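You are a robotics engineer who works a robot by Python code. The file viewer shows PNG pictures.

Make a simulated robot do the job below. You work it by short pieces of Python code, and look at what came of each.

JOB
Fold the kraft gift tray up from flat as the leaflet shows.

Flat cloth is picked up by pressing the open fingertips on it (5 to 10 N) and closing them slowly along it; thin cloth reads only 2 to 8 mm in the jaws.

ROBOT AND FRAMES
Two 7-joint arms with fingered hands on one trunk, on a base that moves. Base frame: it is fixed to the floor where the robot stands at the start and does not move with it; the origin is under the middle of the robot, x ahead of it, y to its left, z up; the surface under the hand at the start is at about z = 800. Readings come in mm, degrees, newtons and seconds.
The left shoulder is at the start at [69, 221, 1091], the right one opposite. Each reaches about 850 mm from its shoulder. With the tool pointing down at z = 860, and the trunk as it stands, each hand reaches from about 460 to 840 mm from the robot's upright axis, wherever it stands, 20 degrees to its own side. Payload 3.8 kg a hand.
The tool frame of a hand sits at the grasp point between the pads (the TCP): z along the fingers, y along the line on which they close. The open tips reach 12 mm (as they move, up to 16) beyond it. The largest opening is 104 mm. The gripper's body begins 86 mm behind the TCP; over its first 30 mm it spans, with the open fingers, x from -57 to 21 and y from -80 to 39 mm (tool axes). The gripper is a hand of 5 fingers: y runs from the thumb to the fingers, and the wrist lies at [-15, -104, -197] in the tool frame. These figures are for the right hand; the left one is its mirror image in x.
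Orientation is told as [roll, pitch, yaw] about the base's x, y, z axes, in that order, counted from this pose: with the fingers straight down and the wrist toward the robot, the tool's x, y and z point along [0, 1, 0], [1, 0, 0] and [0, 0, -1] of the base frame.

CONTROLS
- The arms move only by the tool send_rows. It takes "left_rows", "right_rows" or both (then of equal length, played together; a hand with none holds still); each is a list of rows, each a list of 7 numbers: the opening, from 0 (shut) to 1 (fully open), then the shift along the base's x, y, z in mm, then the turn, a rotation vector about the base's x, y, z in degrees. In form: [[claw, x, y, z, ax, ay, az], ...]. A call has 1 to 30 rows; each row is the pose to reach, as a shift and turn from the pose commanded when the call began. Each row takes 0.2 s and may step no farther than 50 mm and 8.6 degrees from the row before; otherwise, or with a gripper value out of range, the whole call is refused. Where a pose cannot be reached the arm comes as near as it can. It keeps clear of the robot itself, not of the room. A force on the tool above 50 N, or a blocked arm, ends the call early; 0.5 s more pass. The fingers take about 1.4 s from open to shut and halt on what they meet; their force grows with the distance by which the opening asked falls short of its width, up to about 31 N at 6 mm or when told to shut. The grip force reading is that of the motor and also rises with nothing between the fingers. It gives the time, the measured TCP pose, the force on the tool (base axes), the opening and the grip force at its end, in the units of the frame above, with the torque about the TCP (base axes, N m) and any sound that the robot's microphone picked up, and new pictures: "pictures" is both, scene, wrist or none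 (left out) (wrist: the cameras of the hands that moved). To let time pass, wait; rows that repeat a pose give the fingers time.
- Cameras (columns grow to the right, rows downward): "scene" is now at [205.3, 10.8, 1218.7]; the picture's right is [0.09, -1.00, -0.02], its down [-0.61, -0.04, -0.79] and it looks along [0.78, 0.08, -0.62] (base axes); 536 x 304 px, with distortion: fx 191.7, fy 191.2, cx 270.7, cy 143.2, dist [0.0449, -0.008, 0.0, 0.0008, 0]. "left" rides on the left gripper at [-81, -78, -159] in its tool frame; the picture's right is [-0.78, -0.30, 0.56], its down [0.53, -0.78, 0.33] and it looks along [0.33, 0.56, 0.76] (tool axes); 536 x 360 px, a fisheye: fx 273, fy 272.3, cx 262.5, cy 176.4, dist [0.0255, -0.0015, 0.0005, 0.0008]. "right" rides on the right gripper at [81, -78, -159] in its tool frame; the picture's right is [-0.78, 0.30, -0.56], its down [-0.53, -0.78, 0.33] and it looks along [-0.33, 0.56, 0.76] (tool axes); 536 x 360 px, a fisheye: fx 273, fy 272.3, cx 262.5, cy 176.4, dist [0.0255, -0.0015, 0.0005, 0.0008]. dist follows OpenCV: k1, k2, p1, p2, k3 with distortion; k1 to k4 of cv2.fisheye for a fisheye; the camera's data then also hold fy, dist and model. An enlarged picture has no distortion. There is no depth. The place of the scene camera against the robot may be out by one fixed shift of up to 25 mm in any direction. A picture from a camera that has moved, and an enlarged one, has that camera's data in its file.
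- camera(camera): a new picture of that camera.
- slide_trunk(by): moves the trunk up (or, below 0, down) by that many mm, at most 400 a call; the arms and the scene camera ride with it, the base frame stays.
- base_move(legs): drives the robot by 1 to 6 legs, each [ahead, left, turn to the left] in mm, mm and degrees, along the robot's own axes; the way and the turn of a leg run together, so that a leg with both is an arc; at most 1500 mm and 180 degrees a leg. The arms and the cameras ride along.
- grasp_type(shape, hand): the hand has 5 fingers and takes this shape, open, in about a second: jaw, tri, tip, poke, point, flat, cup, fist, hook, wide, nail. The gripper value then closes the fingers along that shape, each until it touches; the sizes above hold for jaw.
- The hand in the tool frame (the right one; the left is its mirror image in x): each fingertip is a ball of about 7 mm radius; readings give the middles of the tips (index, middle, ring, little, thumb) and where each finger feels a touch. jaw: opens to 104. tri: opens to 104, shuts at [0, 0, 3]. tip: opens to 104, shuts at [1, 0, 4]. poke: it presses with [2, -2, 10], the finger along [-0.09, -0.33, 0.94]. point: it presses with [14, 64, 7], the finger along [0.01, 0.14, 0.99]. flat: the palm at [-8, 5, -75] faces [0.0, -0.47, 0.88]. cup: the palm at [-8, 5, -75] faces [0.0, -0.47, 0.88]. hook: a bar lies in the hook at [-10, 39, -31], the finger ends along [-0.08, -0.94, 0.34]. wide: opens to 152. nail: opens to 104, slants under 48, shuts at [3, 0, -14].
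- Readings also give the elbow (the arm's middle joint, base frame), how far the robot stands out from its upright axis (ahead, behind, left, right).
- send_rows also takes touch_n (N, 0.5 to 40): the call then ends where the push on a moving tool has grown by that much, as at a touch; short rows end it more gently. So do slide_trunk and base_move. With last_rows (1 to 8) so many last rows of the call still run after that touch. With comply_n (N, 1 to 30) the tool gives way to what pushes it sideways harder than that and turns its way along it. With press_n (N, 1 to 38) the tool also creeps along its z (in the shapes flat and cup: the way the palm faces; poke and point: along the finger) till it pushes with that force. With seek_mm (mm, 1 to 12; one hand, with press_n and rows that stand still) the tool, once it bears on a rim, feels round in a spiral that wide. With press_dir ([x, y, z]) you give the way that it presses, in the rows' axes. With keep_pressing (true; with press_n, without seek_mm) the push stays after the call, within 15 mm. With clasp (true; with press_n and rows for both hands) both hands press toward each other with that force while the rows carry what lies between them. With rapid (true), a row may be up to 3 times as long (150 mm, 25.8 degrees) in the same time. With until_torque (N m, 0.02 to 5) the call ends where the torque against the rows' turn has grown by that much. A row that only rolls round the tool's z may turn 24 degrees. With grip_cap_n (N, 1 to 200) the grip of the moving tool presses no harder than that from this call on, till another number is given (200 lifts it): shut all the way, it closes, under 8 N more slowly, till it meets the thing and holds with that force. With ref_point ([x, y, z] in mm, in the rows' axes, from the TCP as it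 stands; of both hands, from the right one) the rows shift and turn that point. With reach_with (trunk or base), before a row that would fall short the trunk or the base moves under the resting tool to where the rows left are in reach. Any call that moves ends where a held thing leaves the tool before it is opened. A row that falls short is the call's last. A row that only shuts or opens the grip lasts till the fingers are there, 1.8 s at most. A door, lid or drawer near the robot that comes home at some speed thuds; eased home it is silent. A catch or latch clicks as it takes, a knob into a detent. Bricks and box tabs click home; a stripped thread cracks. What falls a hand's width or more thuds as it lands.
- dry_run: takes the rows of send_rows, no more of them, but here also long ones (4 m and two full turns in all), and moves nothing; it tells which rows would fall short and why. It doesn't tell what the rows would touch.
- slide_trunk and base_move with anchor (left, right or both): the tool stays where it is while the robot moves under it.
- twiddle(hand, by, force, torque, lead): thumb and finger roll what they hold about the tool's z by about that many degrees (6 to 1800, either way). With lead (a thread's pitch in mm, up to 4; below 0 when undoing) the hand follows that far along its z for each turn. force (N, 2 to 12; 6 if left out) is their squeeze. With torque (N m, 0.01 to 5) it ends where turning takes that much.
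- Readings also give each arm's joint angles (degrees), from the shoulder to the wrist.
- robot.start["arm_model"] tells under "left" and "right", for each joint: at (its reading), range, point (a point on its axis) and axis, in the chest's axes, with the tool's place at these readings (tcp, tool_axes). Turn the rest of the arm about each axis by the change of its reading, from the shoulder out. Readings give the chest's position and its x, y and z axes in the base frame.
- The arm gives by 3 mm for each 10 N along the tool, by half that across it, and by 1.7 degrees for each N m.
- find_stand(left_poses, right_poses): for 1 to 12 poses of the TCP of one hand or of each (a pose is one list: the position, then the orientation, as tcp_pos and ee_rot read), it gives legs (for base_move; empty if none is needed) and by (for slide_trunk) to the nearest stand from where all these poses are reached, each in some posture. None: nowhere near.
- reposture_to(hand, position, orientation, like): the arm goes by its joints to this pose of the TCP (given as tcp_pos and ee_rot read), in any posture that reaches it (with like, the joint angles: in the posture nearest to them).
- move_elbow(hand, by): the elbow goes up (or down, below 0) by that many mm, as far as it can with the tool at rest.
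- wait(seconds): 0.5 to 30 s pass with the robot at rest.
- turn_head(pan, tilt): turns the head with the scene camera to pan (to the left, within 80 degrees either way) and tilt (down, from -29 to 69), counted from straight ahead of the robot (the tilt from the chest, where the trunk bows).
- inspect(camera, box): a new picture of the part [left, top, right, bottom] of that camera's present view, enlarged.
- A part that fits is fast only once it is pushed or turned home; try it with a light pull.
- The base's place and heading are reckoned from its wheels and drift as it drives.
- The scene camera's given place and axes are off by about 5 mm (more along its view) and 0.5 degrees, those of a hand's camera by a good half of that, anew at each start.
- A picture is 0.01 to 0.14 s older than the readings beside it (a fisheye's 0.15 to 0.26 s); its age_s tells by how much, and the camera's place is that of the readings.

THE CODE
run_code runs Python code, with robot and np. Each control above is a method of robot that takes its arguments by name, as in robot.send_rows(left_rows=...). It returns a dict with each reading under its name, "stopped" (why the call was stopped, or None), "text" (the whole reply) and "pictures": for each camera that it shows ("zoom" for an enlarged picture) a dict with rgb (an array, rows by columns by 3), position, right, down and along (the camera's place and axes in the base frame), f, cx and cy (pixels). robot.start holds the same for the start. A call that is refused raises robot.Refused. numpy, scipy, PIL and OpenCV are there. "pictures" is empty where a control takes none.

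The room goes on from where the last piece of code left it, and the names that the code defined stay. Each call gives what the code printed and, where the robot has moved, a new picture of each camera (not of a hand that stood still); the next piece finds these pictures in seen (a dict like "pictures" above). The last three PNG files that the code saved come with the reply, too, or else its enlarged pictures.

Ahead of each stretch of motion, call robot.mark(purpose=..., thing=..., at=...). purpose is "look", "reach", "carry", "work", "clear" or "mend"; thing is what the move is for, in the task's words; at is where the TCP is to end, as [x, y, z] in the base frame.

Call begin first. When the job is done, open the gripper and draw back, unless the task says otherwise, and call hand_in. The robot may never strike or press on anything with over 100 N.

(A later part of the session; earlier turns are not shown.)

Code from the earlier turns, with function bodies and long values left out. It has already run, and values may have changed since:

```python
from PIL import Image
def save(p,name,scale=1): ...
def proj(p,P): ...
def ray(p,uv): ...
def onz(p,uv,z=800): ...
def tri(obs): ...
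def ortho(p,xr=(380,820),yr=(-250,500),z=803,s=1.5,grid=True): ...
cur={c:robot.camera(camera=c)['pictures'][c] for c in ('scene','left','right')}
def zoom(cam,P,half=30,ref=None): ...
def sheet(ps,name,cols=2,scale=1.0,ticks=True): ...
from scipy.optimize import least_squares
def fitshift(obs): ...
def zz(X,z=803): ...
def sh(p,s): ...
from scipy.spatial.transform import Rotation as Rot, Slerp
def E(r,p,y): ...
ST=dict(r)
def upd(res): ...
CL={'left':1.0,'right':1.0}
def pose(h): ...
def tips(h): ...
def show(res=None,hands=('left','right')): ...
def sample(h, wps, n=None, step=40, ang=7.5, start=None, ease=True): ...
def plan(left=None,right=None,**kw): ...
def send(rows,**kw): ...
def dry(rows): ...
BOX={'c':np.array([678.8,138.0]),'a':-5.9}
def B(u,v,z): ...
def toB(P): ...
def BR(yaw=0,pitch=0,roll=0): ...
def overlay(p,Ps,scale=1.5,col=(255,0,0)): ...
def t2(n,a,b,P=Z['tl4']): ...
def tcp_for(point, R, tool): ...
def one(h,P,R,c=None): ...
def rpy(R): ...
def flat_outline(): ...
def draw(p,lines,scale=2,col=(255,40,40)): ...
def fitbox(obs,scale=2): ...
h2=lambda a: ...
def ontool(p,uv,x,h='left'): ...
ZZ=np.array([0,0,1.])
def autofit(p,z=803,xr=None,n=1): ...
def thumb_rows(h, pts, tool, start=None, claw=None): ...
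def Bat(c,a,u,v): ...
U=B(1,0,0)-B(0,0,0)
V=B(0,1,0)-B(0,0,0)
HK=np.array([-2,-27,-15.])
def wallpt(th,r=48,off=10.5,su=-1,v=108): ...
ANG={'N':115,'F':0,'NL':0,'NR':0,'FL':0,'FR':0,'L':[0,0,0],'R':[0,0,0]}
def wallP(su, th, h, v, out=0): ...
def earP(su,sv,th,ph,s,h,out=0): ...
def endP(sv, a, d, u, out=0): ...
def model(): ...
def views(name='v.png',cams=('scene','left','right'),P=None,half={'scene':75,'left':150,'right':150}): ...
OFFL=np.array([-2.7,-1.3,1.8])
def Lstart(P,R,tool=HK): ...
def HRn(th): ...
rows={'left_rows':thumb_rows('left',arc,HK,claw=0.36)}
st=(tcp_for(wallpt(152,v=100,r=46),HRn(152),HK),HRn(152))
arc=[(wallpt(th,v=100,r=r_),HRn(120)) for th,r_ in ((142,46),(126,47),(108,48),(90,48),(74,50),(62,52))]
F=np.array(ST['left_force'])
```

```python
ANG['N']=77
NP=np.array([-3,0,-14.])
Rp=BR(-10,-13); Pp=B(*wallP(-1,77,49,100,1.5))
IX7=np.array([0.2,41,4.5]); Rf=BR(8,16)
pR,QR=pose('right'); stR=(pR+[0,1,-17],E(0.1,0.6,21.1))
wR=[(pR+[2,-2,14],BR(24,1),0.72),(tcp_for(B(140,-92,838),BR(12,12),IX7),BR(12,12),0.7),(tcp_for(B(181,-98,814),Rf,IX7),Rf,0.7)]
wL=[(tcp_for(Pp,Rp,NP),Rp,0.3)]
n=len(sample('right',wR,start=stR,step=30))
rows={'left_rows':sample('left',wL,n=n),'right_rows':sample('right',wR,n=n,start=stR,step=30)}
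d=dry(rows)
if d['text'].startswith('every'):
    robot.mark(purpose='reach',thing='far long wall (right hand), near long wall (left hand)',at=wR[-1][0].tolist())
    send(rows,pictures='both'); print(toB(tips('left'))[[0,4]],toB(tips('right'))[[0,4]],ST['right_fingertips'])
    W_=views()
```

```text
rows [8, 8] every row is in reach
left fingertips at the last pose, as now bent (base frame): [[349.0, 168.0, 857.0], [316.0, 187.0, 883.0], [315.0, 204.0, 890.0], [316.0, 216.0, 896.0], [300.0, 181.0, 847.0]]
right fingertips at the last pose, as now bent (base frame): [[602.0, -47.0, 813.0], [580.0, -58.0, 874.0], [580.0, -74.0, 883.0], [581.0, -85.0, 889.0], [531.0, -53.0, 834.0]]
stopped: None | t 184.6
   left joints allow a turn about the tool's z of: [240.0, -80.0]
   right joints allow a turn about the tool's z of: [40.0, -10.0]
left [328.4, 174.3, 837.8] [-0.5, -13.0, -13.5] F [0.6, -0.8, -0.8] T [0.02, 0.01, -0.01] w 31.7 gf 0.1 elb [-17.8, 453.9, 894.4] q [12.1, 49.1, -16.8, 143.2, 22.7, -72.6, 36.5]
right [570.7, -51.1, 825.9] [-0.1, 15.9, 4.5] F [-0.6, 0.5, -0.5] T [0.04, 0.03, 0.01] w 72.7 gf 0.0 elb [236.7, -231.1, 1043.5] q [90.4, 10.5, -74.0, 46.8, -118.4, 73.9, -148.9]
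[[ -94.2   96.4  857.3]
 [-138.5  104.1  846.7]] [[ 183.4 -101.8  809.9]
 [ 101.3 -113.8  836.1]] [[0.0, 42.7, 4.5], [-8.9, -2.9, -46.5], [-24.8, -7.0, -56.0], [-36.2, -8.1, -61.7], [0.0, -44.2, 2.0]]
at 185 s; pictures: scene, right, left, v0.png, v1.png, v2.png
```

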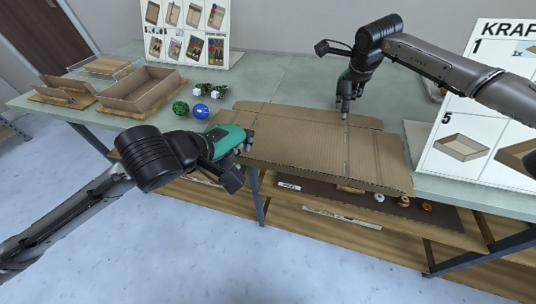

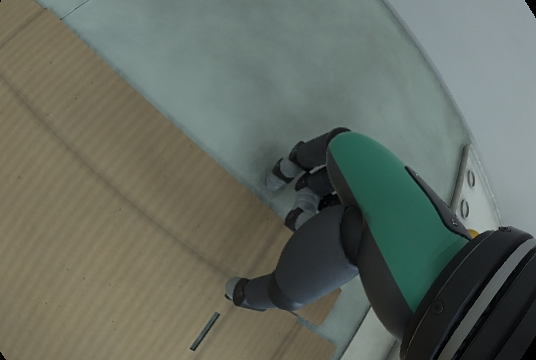

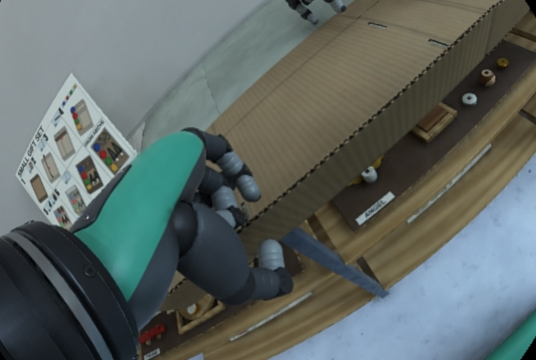

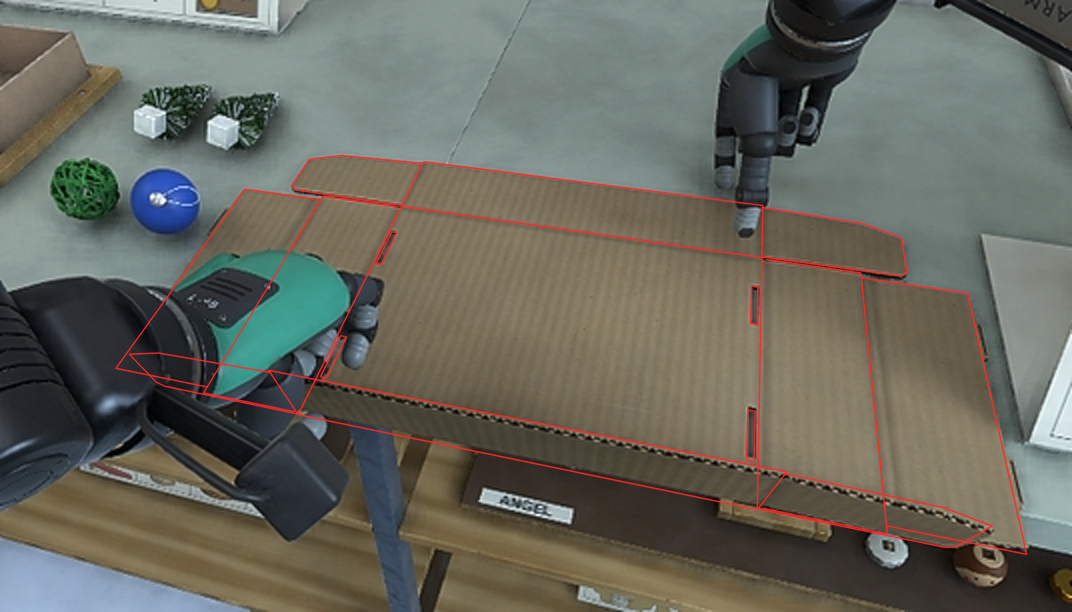

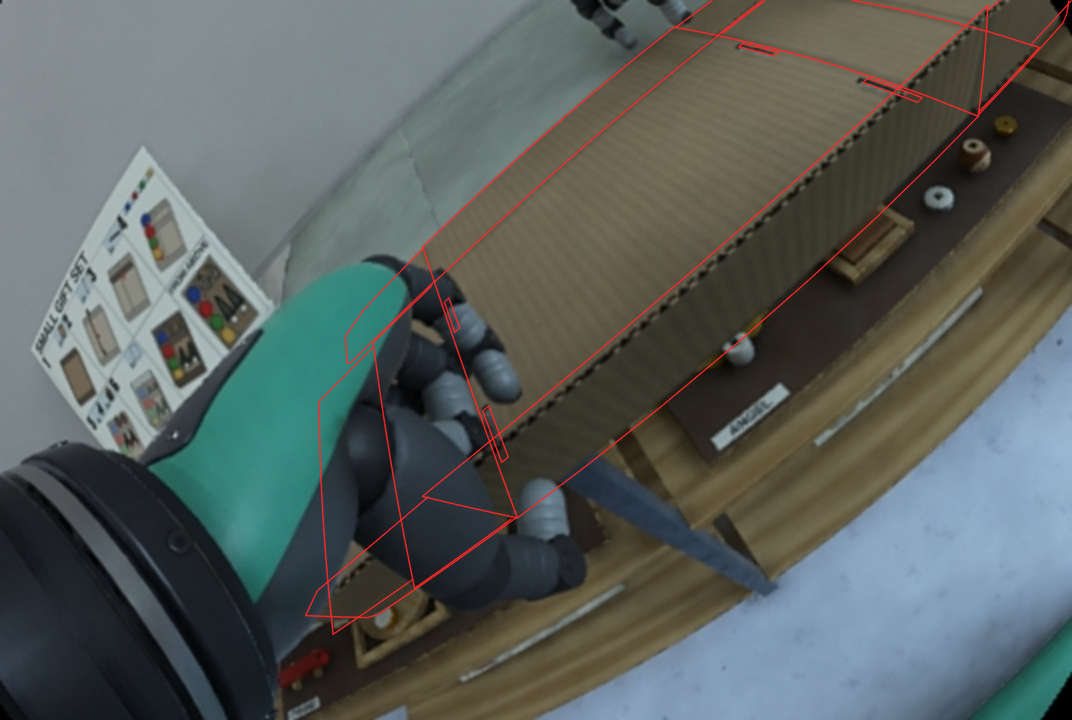

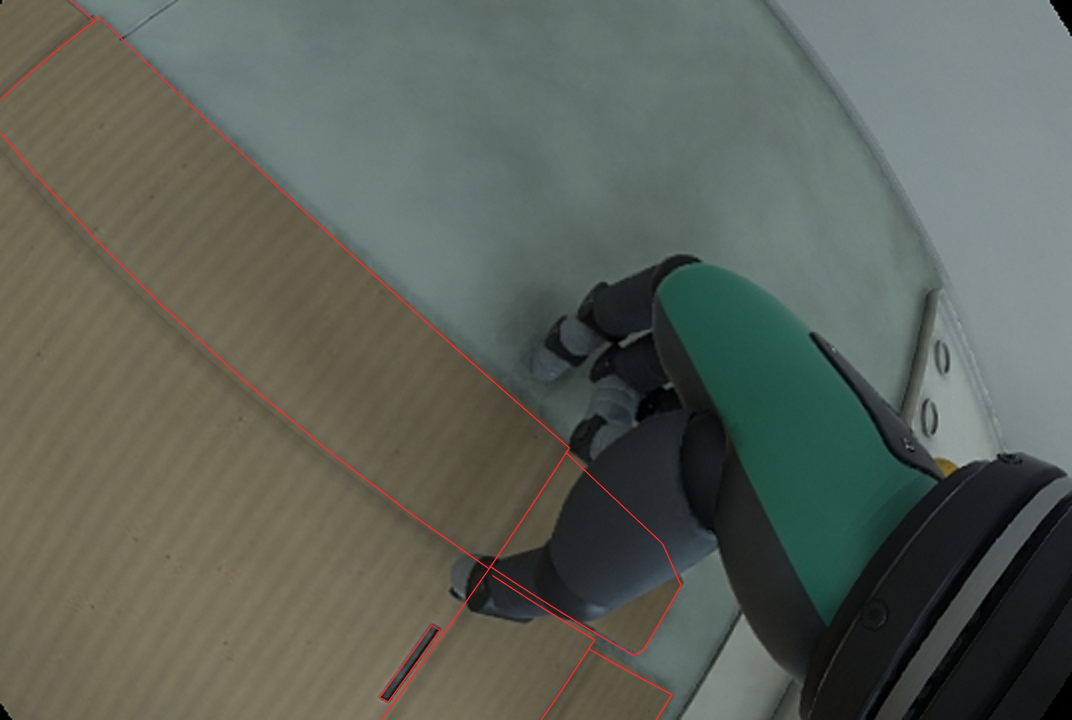

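```python
robot.mark(purpose='work',thing='near long wall (tip the blank to lift the far wall)',at=(pose('left')[0]-5*U-7.5*ZZ).tolist())
res=send({'left_rows':[[0.0,*(-0.8*U),0,0,0]]},grip_cap_n=10)
print(toB(tips('left'))[[0,4]])
ref=(tips('left')[0]+tips('left')[4])/2-pose('left')[0]
res=send({'left_rows':[[0.0,*(-4.5*U*t-7*ZZ*t),0,0,-3*t] for t in (0.2,0.5,0.8,1)]},ref_point=ref.tolist())
print(toB(tips('left'))[[0,4]])
W_=views(cams=('scene','right'))
a=zoom('right',tips('right')[0],half=60); Image.fromarray(draw(a,model(),2)).save('v2.png')
```

```text
stopped: None | t 186.7
   left_touch: [[-10.8, -1.5, -7.1], -, -, -, [-3.4, -6.5, -16.2]]
   left joints allow a turn about the tool's z of: [240.0, -80.0]
left [326.3, 174.6, 839.1] [-0.3, -13.0, -13.3] F [0.8, 0.7, 2.7] T [-0.03, -0.07, 0.11] w 0.7 gf 9.4 elb [-24.8, 455.4, 892.7] q [11.7, 49.2, -16.6, 143.4, 22.5, -72.4, 36.7]
right [570.1, -51.2, 825.0] [-0.1, 15.9, 4.5] F [0.6, 0.0, -0.8] T [-0.04, -0.05, 0.02] w 72.7 gf 0.0 elb [236.3, -231.1, 1040.3] q [90.3, 10.4, -74.0, 46.6, -118.4, 73.7, -148.9]
[[-114.2   93.5  852.9]
 [-130.2   99.5  851.2]]
stopped: None | t 188.0
   left_touch: [[-10.0, -1.9, -8.0], -, -, -, [-2.7, -6.4, -15.6]]
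   right_touch: [-, -, -, -, [-0.6, -41.0, 9.2]]
   left joints allow a turn about the tool's z of: [230.0, -90.0]
left [324.4, 174.3, 831.5] [-0.3, -13.1, -16.6] F [-1.1, -1.1, 4.9] T [-0.05, -0.08, 0.08] w 0.0 gf 9.4 elb [-29.9, 458.8, 901.5] q [9.3, 51.1, -15.3, 143.0, 24.8, -68.2, 34.3]
right [569.6, -51.6, 825.4] [0.0, 15.9, 4.5] F [-0.7, 0.5, 0.7] T [-0.02, 0.03, 0.0] w 72.7 gf 0.1 elb [236.3, -231.1, 1040.3] q [90.4, 10.4, -74.0, 46.6, -118.4, 73.8, -149.0]
[[-117.2   94.3  844.9]
 [-132.7  101.6  843. ]]
at 188 s; pictures: scene, left, v0.png, v1.png, v2.png
```

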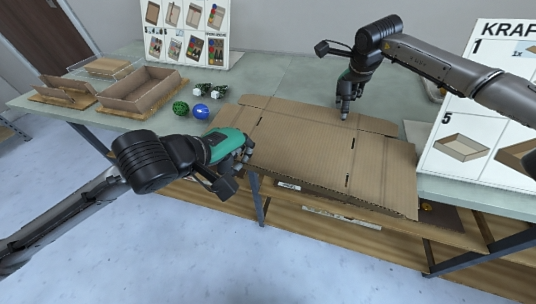

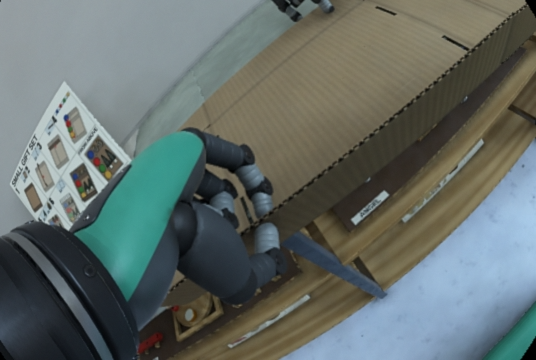

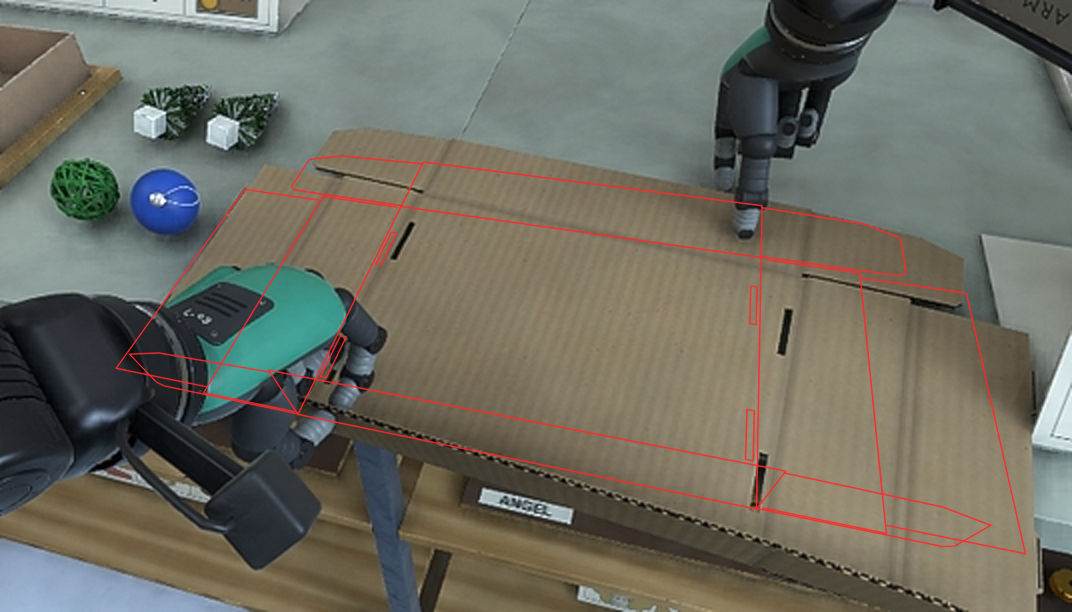

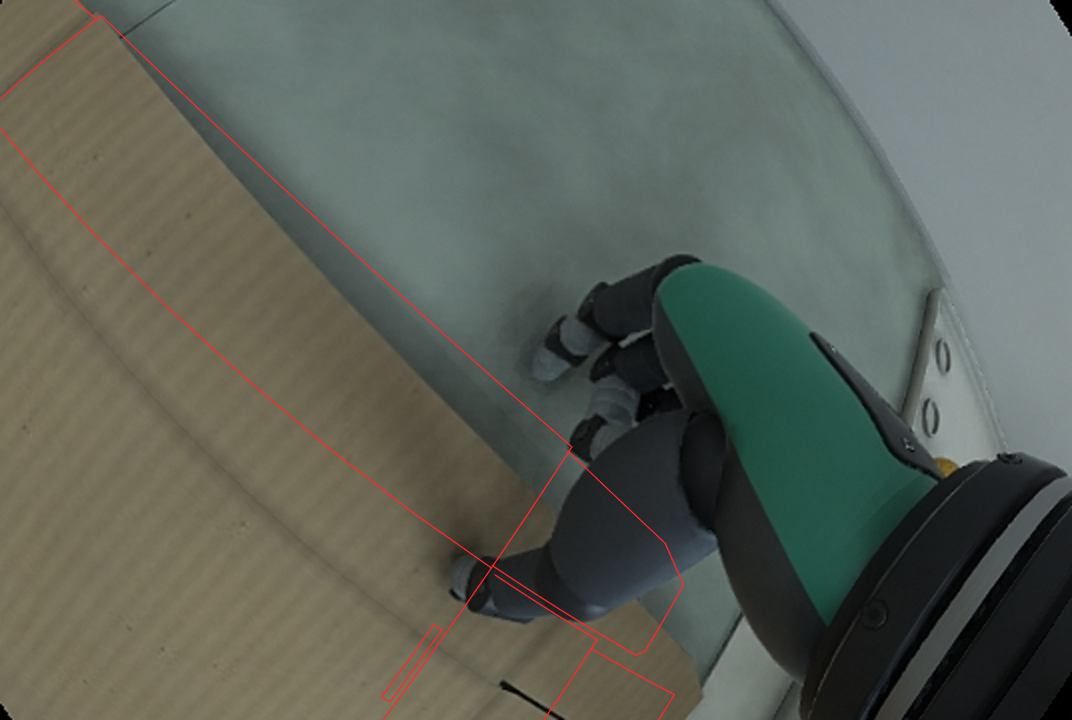

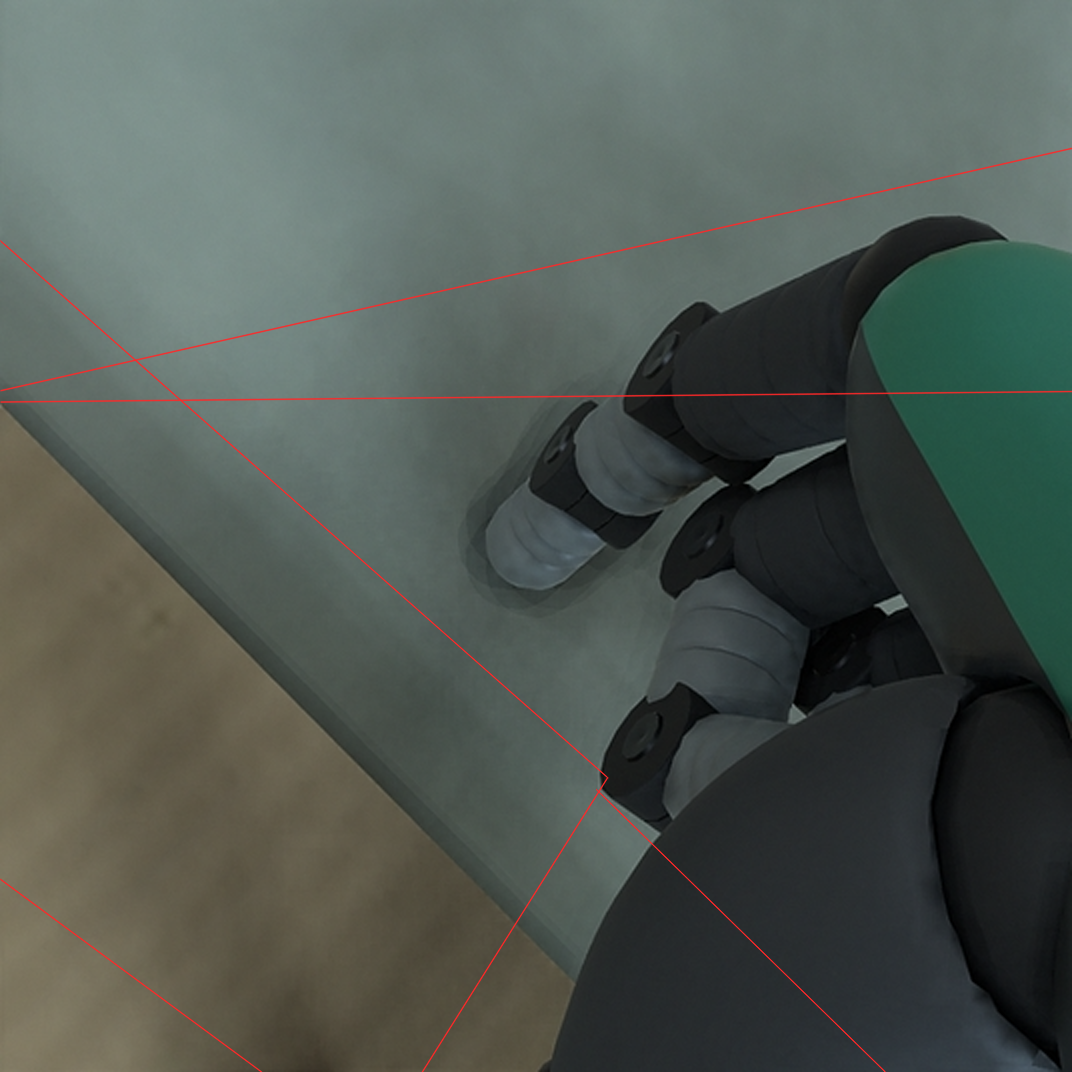

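```python
for k,v in seen.items(): cur[k]=v
def fit6(obs):
    def pts(x,M):
        R=Rot.from_euler('xyz',x[3:6],degrees=True); return R.apply(M)+x[:3]
    def f(x):
        e=[]
        for p,uv,m,sc in obs:
            X=pts(x,np.array([m[0],m[1],0.])); e+=list((proj(p,X)-((np.array(uv)+.5)/sc-.5))/p['f']*np.linalg.norm(X-p['position']))
        return e
    r=least_squares(f,[*BOX['c'],805,0,0,BOX['a']]); print('pose',r.x,'res',r.fun.reshape(-1,2).round(1).tolist()); return (lambda u,v,w=0: pts(r.x,np.array([u,v,w],float))),r.x
Sx=W_['scene']; Rr=W_['right']; Ll=cur['left']
T6,x6=fit6([(Sx,(421,190),(105,136),2),(Sx,(397,260),(36.5,129.5),2),(Sx,(414,223),(73,129.5),2),(Sx,(803,274),(105,-136),2),(Sx,(778,353),(36.5,-129.5),2),(Sx,(783,309),(73,-129.5),2),(Sx,(760,453),(-36.5,-129.5),2),(Sx,(750,509),(-73,-129.5),2),
(Rr,(503,683),(105,-136),2),(Ll,(376,8),(73,-131.5),1),(Ll,(397,14),(36.5,-131.5),1),(Ll,(442,37),(-36.5,-131.5),1),(Ll,(469,48),(-73,-131.5),1)])
for m in ((165,-136),(165,-90),(165,0),(165,136),(0,0),(-104,-136),(-104,136),(97,-269),(-97,-269)): print(m,toB(T6(*m)))
for uv in ((0,404),(575,982)):
    print([toB(onz(a,h2(uv),z)) for z in (820,830)])
print(toB(tips('right'))[[0,4]])
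```

```text
pose [413.9  55.4 811.    1.3  -7.2  -9.5] res [[1.9, 0.7], [-0.6, -0.8], [1.1, -0.3], [-2.0, 0.5], [-1.1, 0.3], [0.7, -0.1], [-0.5, 0.5], [-0.3, 1.0], [-0.2, -2.6], [-1.1, -2.2], [-2.7, -0.3], [1.4, -2.5], [3.4, 1.7]]
(165, -136) [ 130.3 -163.2  828.6]
(165, -90) [ 134.7 -117.5  829.6]
(165, 0) [143.3 -27.9 831.5]
(165, 136) [156.3 107.4 834.5]
(0, 0) [-19.6 -11.8 811. ]
(-104, -136) [-135.3 -137.   795. ]
(-104, 136) [-109.3  133.7  801. ]
(97, -269) [  50.4 -289.   817.2]
(-97, -269) [-141.1 -270.   793. ]
[array([144.7, -36.9, 820. ]), array([142.2, -36.6, 830. ])]
[array([ 135.5, -138.9,  820. ]), array([ 133.5, -133. ,  830. ])]
[[ 182.3 -102.4  809.4]
 [ 100.3 -114.4  835.6]]
at 188 s; pictures: none, as the robot has not moved
```

```python
BOX.update(c=np.array([414.5,55.3]),a=-9.5); U=B(1,0,0)-B(0,0,0); V=B(0,1,0)-B(0,0,0)
IX7=np.array([0,42.5,4.5]); Rf=BR(12,16)
print(toB(tips('right'))[[0,4]])
robot.mark(purpose='reach',thing='far long wall',at=tcp_for(B(157,-88,810.5),Rf,IX7).tolist())
CL['right']=0.7
rows=plan(right=[(tcp_for(B(157,-88,810.5),Rf,IX7),Rf,0.7)],step=12)
send(rows,pictures='both'); print(toB(tips('right'))[[0,4]])
a=zoom('right',tips('right')[0],half=60); save(a,'z1.png',1.5)
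```

```text
[[209.3 -70.2 809.4]
 [128.8 -90.3 835.6]]
stopped: None | t 189.7
   left_touch: [[-10.0, -1.8, -7.8], -, -, -, [-3.1, -6.6, -16.1]]
   right_touch: [[3.5, 41.5, -20.3], [-12.1, 35.8, -21.9], -, -, -]
   right joints allow a turn about the tool's z of: [70.0, -30.0]
left [323.9, 175.6, 829.7] [-0.3, -13.0, -16.6] F [-1.0, 0.6, 2.5] T [-0.09, -0.05, 0.05] w 0.0 gf 10.2 elb [-28.0, 456.7, 900.7] q [9.2, 51.2, -15.2, 142.9, 24.9, -68.1, 34.3]
right [514.5, -58.1, 826.4] [-0.2, 15.9, 2.1] F [1.4, -1.3, 1.0] T [-0.01, -0.02, -0.05] w 73.2 gf 0.1 elb [224.9, -289.8, 1028.7] q [87.4, 22.5, -75.4, 71.6, -120.6, 79.2, -134.6]
[[ 158.6  -87.7  810.2]
 [  74.8 -102.8  835.5]]
at 190 s; pictures: scene, right, z1.png
```

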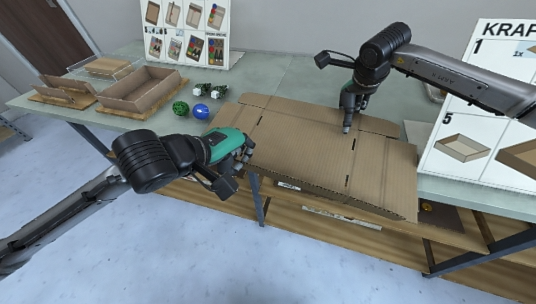

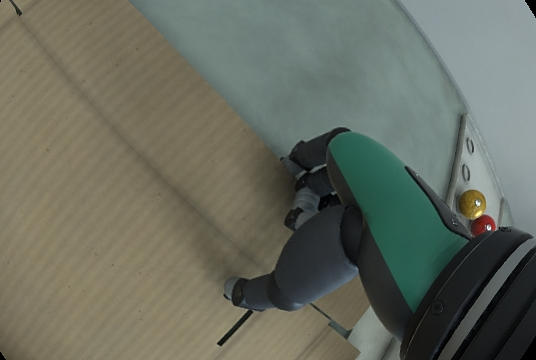

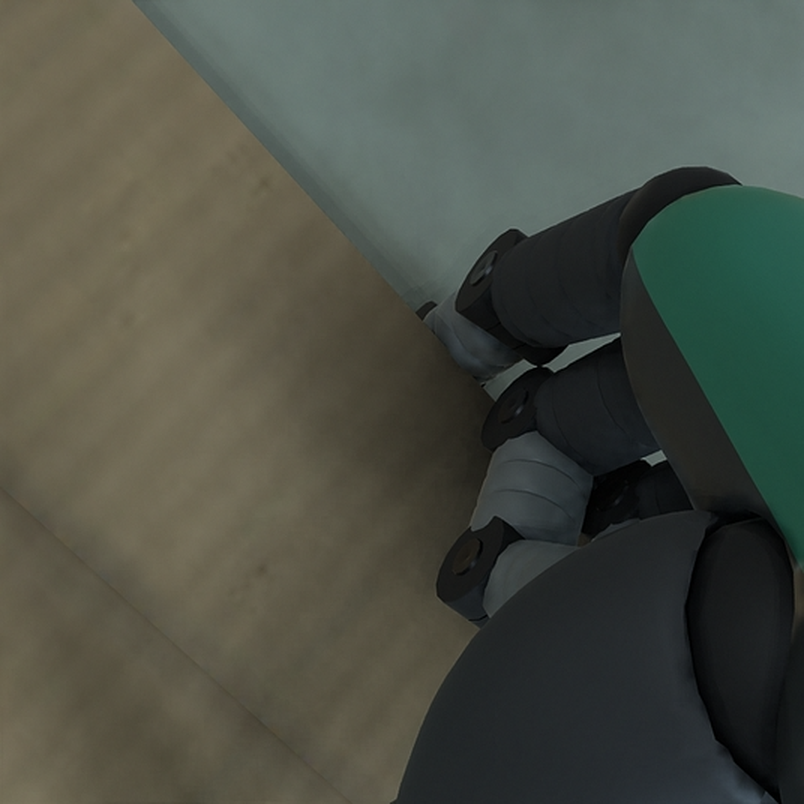

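```python
pL,QL=pose('left'); CL['left']=0.0
robot.mark(purpose='clear',thing='near long wall',at=pL.tolist())
send({'left_rows':[[0.25,0,0,0,0,0,0]]})
robot.mark(purpose='reach',thing='tray floor (hold it down)',at=B(-8,45,812).tolist())
pL,QL=pose('left')
wL=[(pL+[-2,0,30],BR(-8,-11),0.28),(B(-70,75,872),BR(-17,-5),0.42),(B(-12,48,852),BR(-25,0),0.72),(B(-8,45,832),BR(-25,0),0.72)]
rows=plan(left=wL,step=25); dry(rows); send(rows,pictures='scene')
print(toB(tips('left'))[[0,4]],toB(tips('right'))[[0,4]])
```

```text
stopped: None | t 191.2
   left_touch: [-, -, -, -, [-1.3, -14.4, -16.1]]
   left joints allow a turn about the tool's z of: [230.0, -90.0]
left [324.3, 175.6, 829.6] [-0.2, -12.9, -16.6] F [0.3, 0.0, -0.1] T [0.0, -0.01, 0.0] w 27.7 gf 0.1 elb [-29.9, 458.1, 899.0] q [9.4, 51.1, -15.4, 142.8, 24.9, -68.2, 34.2]
right [514.7, -56.6, 827.1] [-0.1, 15.9, 2.2] F [0.2, -0.1, -0.5] T [0.03, -0.02, 0.0] w 71.8 gf 0.1 elb [223.3, -291.8, 1029.1] q [87.4, 22.5, -75.4, 71.5, -120.5, 79.2, -134.8]
rows [8] every row is in reach
left fingertips at the last pose, as now bent (base frame): [[427.0, 86.0, 846.0], [414.0, 110.0, 881.0], [422.0, 124.0, 891.0], [426.0, 134.0, 895.0], [393.0, 111.0, 848.0]]
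stopped: None | t 193.3
   left joints allow a turn about the tool's z of: [180.0, -70.0]
left [412.2, 99.1, 833.7] [0.1, 0.3, -34.6] F [0.0, -0.3, -0.3] T [0.0, 0.06, 0.0] w 74.1 gf 0.1 elb [116.5, 377.3, 893.8] q [47.2, 32.5, -35.7, 112.5, 43.3, -81.6, 12.0]
right [514.9, -56.7, 827.0] [-0.1, 15.9, 2.2] F [-0.2, 0.5, 0.3] T [-0.02, 0.02, -0.03] w 71.7 gf 0.0 elb [223.3, -291.8, 1029.1] q [87.4, 22.5, -75.4, 71.5, -120.5, 79.2, -134.7]
[[ 30.4  24.4 829.6]
 [-51.6  60.  830.2]] [[ 157.6  -84.9  811.1]
 [  74.3 -103.4  835.9]]
at 193 s; pictures: scene, left
```

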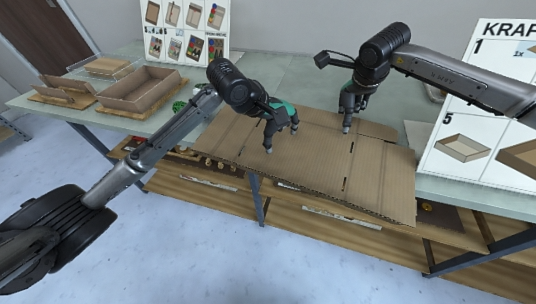

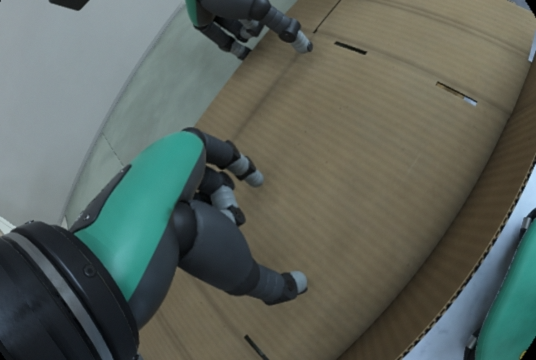

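```python
W_=views(half={'scene':70})
a=zoom('left',tips('right')[0],half=35); save(a,'v1.png',1.5)
a2=zoom('right',tips('right')[0],half=60); save(a2,'v2.png',1.5)
```

```text
at 193 s; pictures: v0.png, v1.png, v2.png
```

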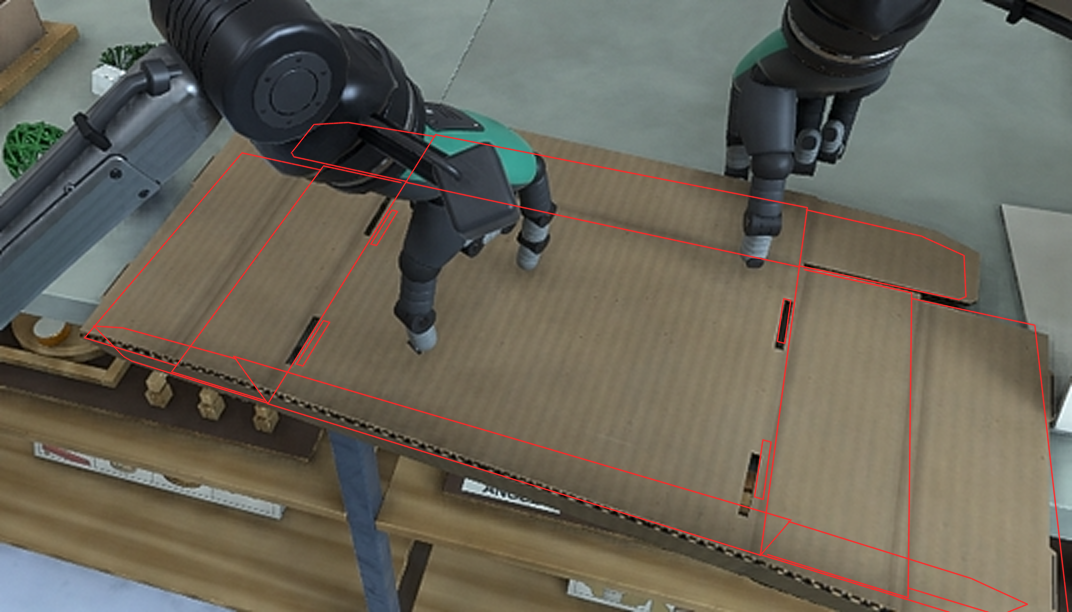

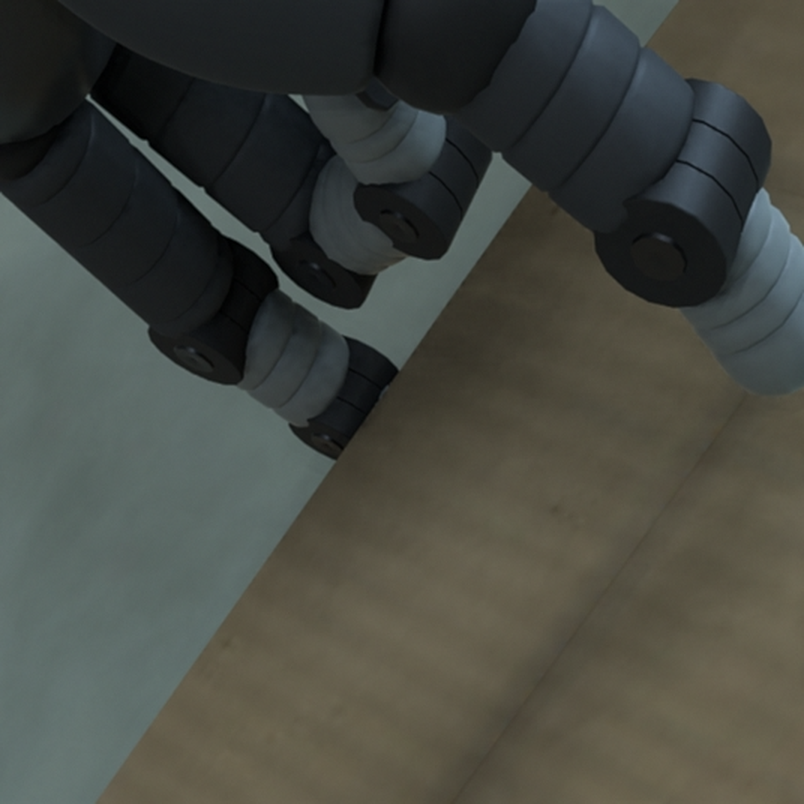

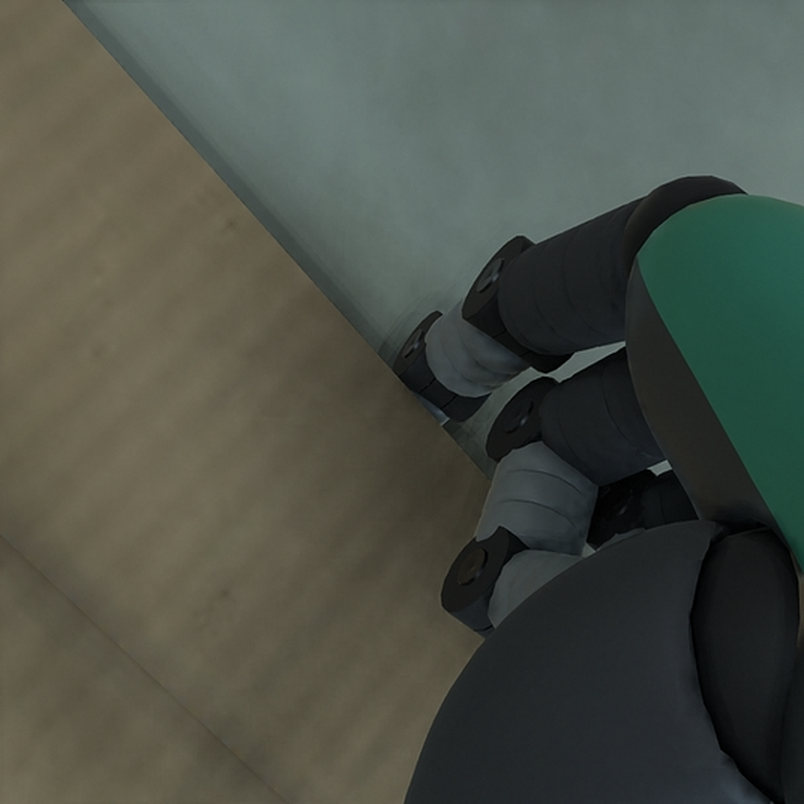

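```python
Sx=W_['scene']; Ll=cur['left']
T6,x6=fit6([(Sx,(293,364),(-73,129.5),2),(Sx,(320,318),(-36.5,129.5),2),(Sx,(371,236),(36.5,129.5),2),(Sx,(803,265),(105,-136),2),(Sx,(775,348),(36.5,-129.5),2),(Sx,(784,298),(73,-129.5),2),(Sx,(751,453),(-36.5,-129.5),2),(Sx,(738,514),(-73,-129.5),2),
(Ll,(335,42),(73,-131.5),1),(Ll,(367,51),(36.5,-131.5),1),(Ll,(437,84),(-36.5,-131.5),1),(Ll,(477,103),(-73,-131.5),1),(Ll,(314,31),(105,-136),1),(Ll,(247,335),(-36.5,131.5),1)])
for m in ((165,-85),(165,0),(30,24),(-50,60),(0,0)): print(m,toB(T6(*m)))
print(tri([(a,np.array([368,415])/1.5),(a2,np.array([420,400])/1.5)]), toB(tri([(a,np.array([368,415])/1.5),(a2,np.array([420,400])/1.5)])[0]))
```

```text
pose [410.5  58.9 805.1   1.2  -6.1 -11.3] res [[1.4, 1.7], [1.7, 1.2], [0.6, -0.1], [-0.3, -0.7], [-1.0, -0.5], [-0.3, 1.2], [-0.2, 0.5], [-0.2, 0.2], [0.2, -0.6], [-1.0, 1.1], [1.1, -1.3], [0.6, -0.1], [-0.4, 0.2], [-3.6, 0.9]]
(165, -85) [157.  -87.1 820.9]
(165, 0) [159.5  -2.1 822.7]
(30, 24) [ 26.   26.  808.8]
(-50, 60) [-52.5  64.4 801. ]
(0, 0) [ -4.5   2.9 805.1]
(array([555.4, -52.3, 820.7]), [1.4022119179400827, 1.402211917939994]) [156.8 -82.8 820.7]
at 193 s; pictures: none, as the robot has not moved
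```

```python
BOX.update(c=np.array([411.2,58.8]),a=-11.3); U=B(1,0,0)-B(0,0,0); V=B(0,1,0)-B(0,0,0)
robot.mark(purpose='work',thing='tray floor (hold it down)',at=(pose('left')[0]-20*ZZ).tolist())
res=send({'left_rows':[[0.72,*(U*du-ZZ*dz),0,0,0] for du,dz in ((1,7),(2,13),(2,17),(2,20),(2,22))],'right_rows':[[0.7,*(-U*du),0,0,0] for du in (0,0.5,1.5,2.5,3)]})
res=send({'left_rows':[[0.72,0,0,-1,0,0,0]]*5},press_n=32,keep_pressing=True)
print(toB(tips('left'))[[0,4]],toB(tips('right'))[[0,4]])
ANG['F']=20; W_=views(half={'scene':70})
```

```text
stopped: None | t 194.8
   left_touch: [[-2.8, 48.6, 10.7], -, -, -, [-2.8, -51.2, 11.3]]
   right_touch: [[2.4, 43.6, -0.6], -, -, -, -]
   left joints allow a turn about the tool's z of: [180.0, -70.0]
   right joints allow a turn about the tool's z of: [70.0, -30.0]
left [414.1, 98.7, 815.9] [0.0, -0.8, -34.9] F [-3.0, 0.3, 8.3] T [-0.23, -0.23, -0.13] w 74.5 gf 0.0 elb [110.3, 379.7, 889.1] q [44.8, 32.8, -36.1, 111.6, 42.0, -77.7, 11.0]
right [511.1, -56.8, 824.8] [-0.3, 16.1, 2.2] F [4.1, -0.4, -3.6] T [-0.01, 0.1, -0.05] w 75.1 gf 0.1 elb [225.2, -295.4, 1026.9] q [87.3, 22.9, -75.4, 72.3, -120.5, 79.5, -134.3]
stopped: None | t 196.3
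   left_touch: [[-2.6, 50.7, 11.2], -, -, -, [-3.5, -53.1, 9.1]]
   right_touch: [[1.9, 40.3, -1.3], -, -, -, -]
   left joints allow a turn about the tool's z of: [180.0, -100.0]
left [415.3, 97.1, 813.4] [0.1, -0.4, -34.9] F [-3.8, 0.9, 32.1] T [0.14, 0.37, -0.07] w 78.0 gf 1.1 elb [110.6, 378.1, 890.3] q [45.3, 32.4, -36.4, 110.6, 42.0, -77.8, 10.7]
right [511.9, -58.2, 825.1] [-0.4, 16.0, 2.0] F [6.7, -1.8, -4.9] T [-0.03, 0.1, -0.09] w 73.6 gf 0.1 elb [225.8, -294.9, 1028.0] q [87.3, 22.8, -75.5, 72.1, -120.5, 79.4, -134.3]
[[ 38.6  21.2 810. ]
 [-47.4  57.7 810.2]] [[ 162.   -85.6  808.8]
 [  79.6 -103.5  834. ]]
at 196 s; pictures: scene, right, left, v0.png, v1.png, v2.png
```

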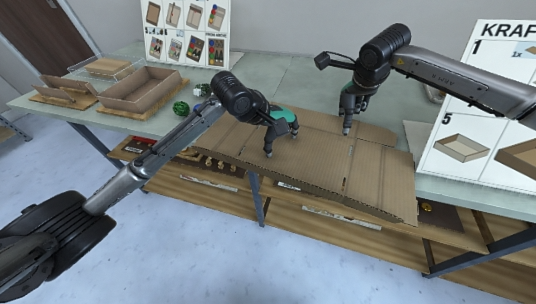

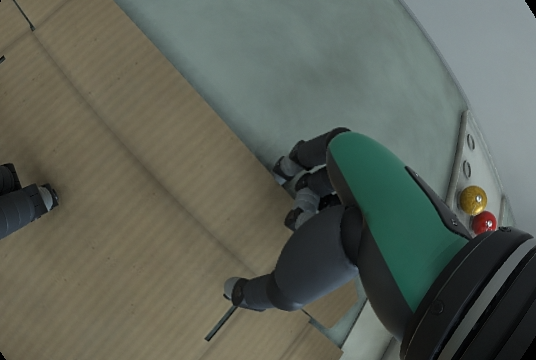

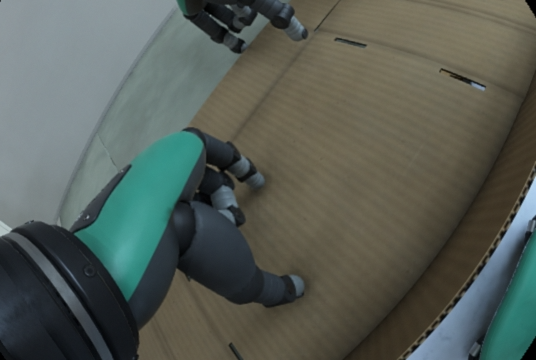

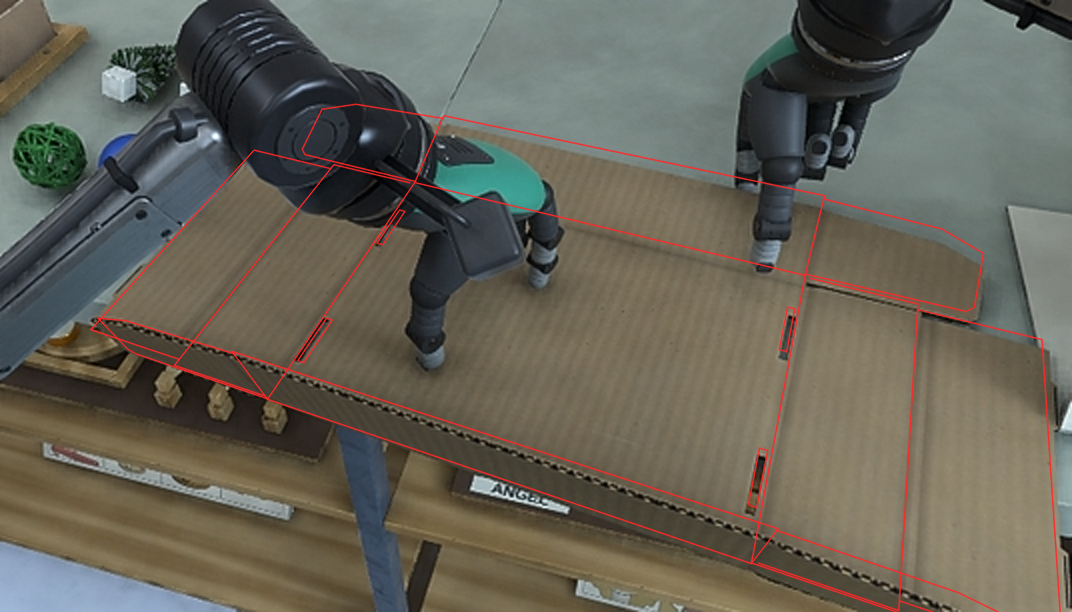

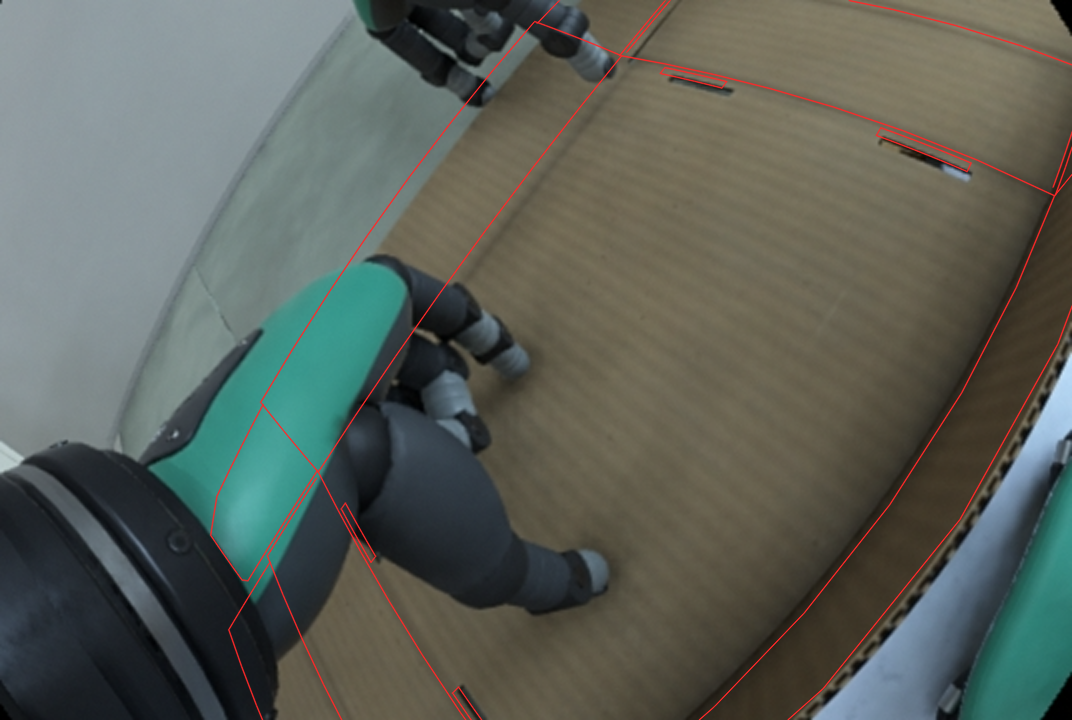

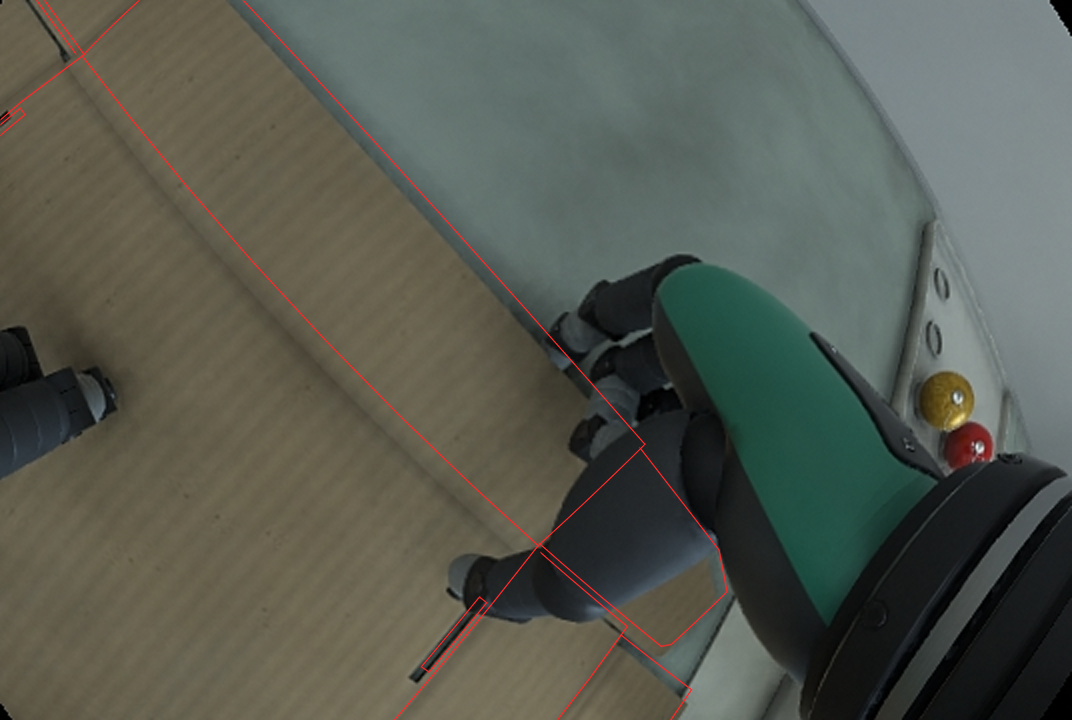

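```python
BOX['c']=BOX['c']-3*U[:2]
def Rfar(th): return BR(13,16-max(0,th-45)*0.1)
st=(tcp_for(B(161.5,-85,811),Rfar(0),IX7),Rfar(0))
arc=[(wallpt(th,r=r_,off=10,su=1,v=-85),Rfar(th)) for th,r_ in ((22,56.5),(31,55.5),(42,54.5),(54,53.5),(67,52.5),(80,51.5),(93,50.5),(105,50),(112,50))]
robot.mark(purpose='work',thing='far long wall (fold it up)',at=tcp_for(*arc[-1],IX7).tolist())
rows={'right_rows':thumb_rows('right',arc,IX7,claw=0.7,start=st)}; dry(rows)
res=send(rows)
F=np.array(ST['right_force']); print(F@U,F@V,F[2], toB(tips('right'))[[0,4]])
ANG['F']=108; W_=views(half={'scene':70})
```

```text
rows [9] every row is in reach
right fingertips at the last pose, as now bent (base frame): [[487.0, -42.0, 854.0], [449.0, -53.0, 912.0], [448.0, -69.0, 921.0], [448.0, -80.0, 927.0], [401.0, -45.0, 869.0]]
stopped: None | t 198.6
   left_touch: [[-2.3, 50.2, 11.3], -, -, -, [-3.3, -51.4, 9.7]]
   right_touch: [[1.9, 38.8, 6.3], -, -, -, -]
   right joints allow a turn about the tool's z of: [110.0, -40.0]
left [414.9, 96.9, 813.3] [0.1, -0.4, -34.7] F [-1.8, 0.4, 31.5] T [0.17, 0.36, -0.04] w 76.9 gf 9.4 elb [113.1, 379.5, 891.4] q [45.3, 32.3, -36.5, 110.7, 41.8, -77.9, 10.8]
right [443.2, -45.1, 867.4] [0.1, 8.5, 2.0] F [3.6, -2.2, 1.6] T [-0.01, -0.1, -0.03] w 73.1 gf 0.0 elb [201.9, -340.2, 1031.3] q [86.5, 32.7, -74.1, 99.4, -126.4, 85.5, -119.3]
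3.9612942881012505 -1.4519461295295573 1.6 [[  95.2  -85.4  857.1]
 [  11.9 -104.3  870.6]]
at 199 s; pictures: scene, right, v0.png, v1.png, v2.png
```

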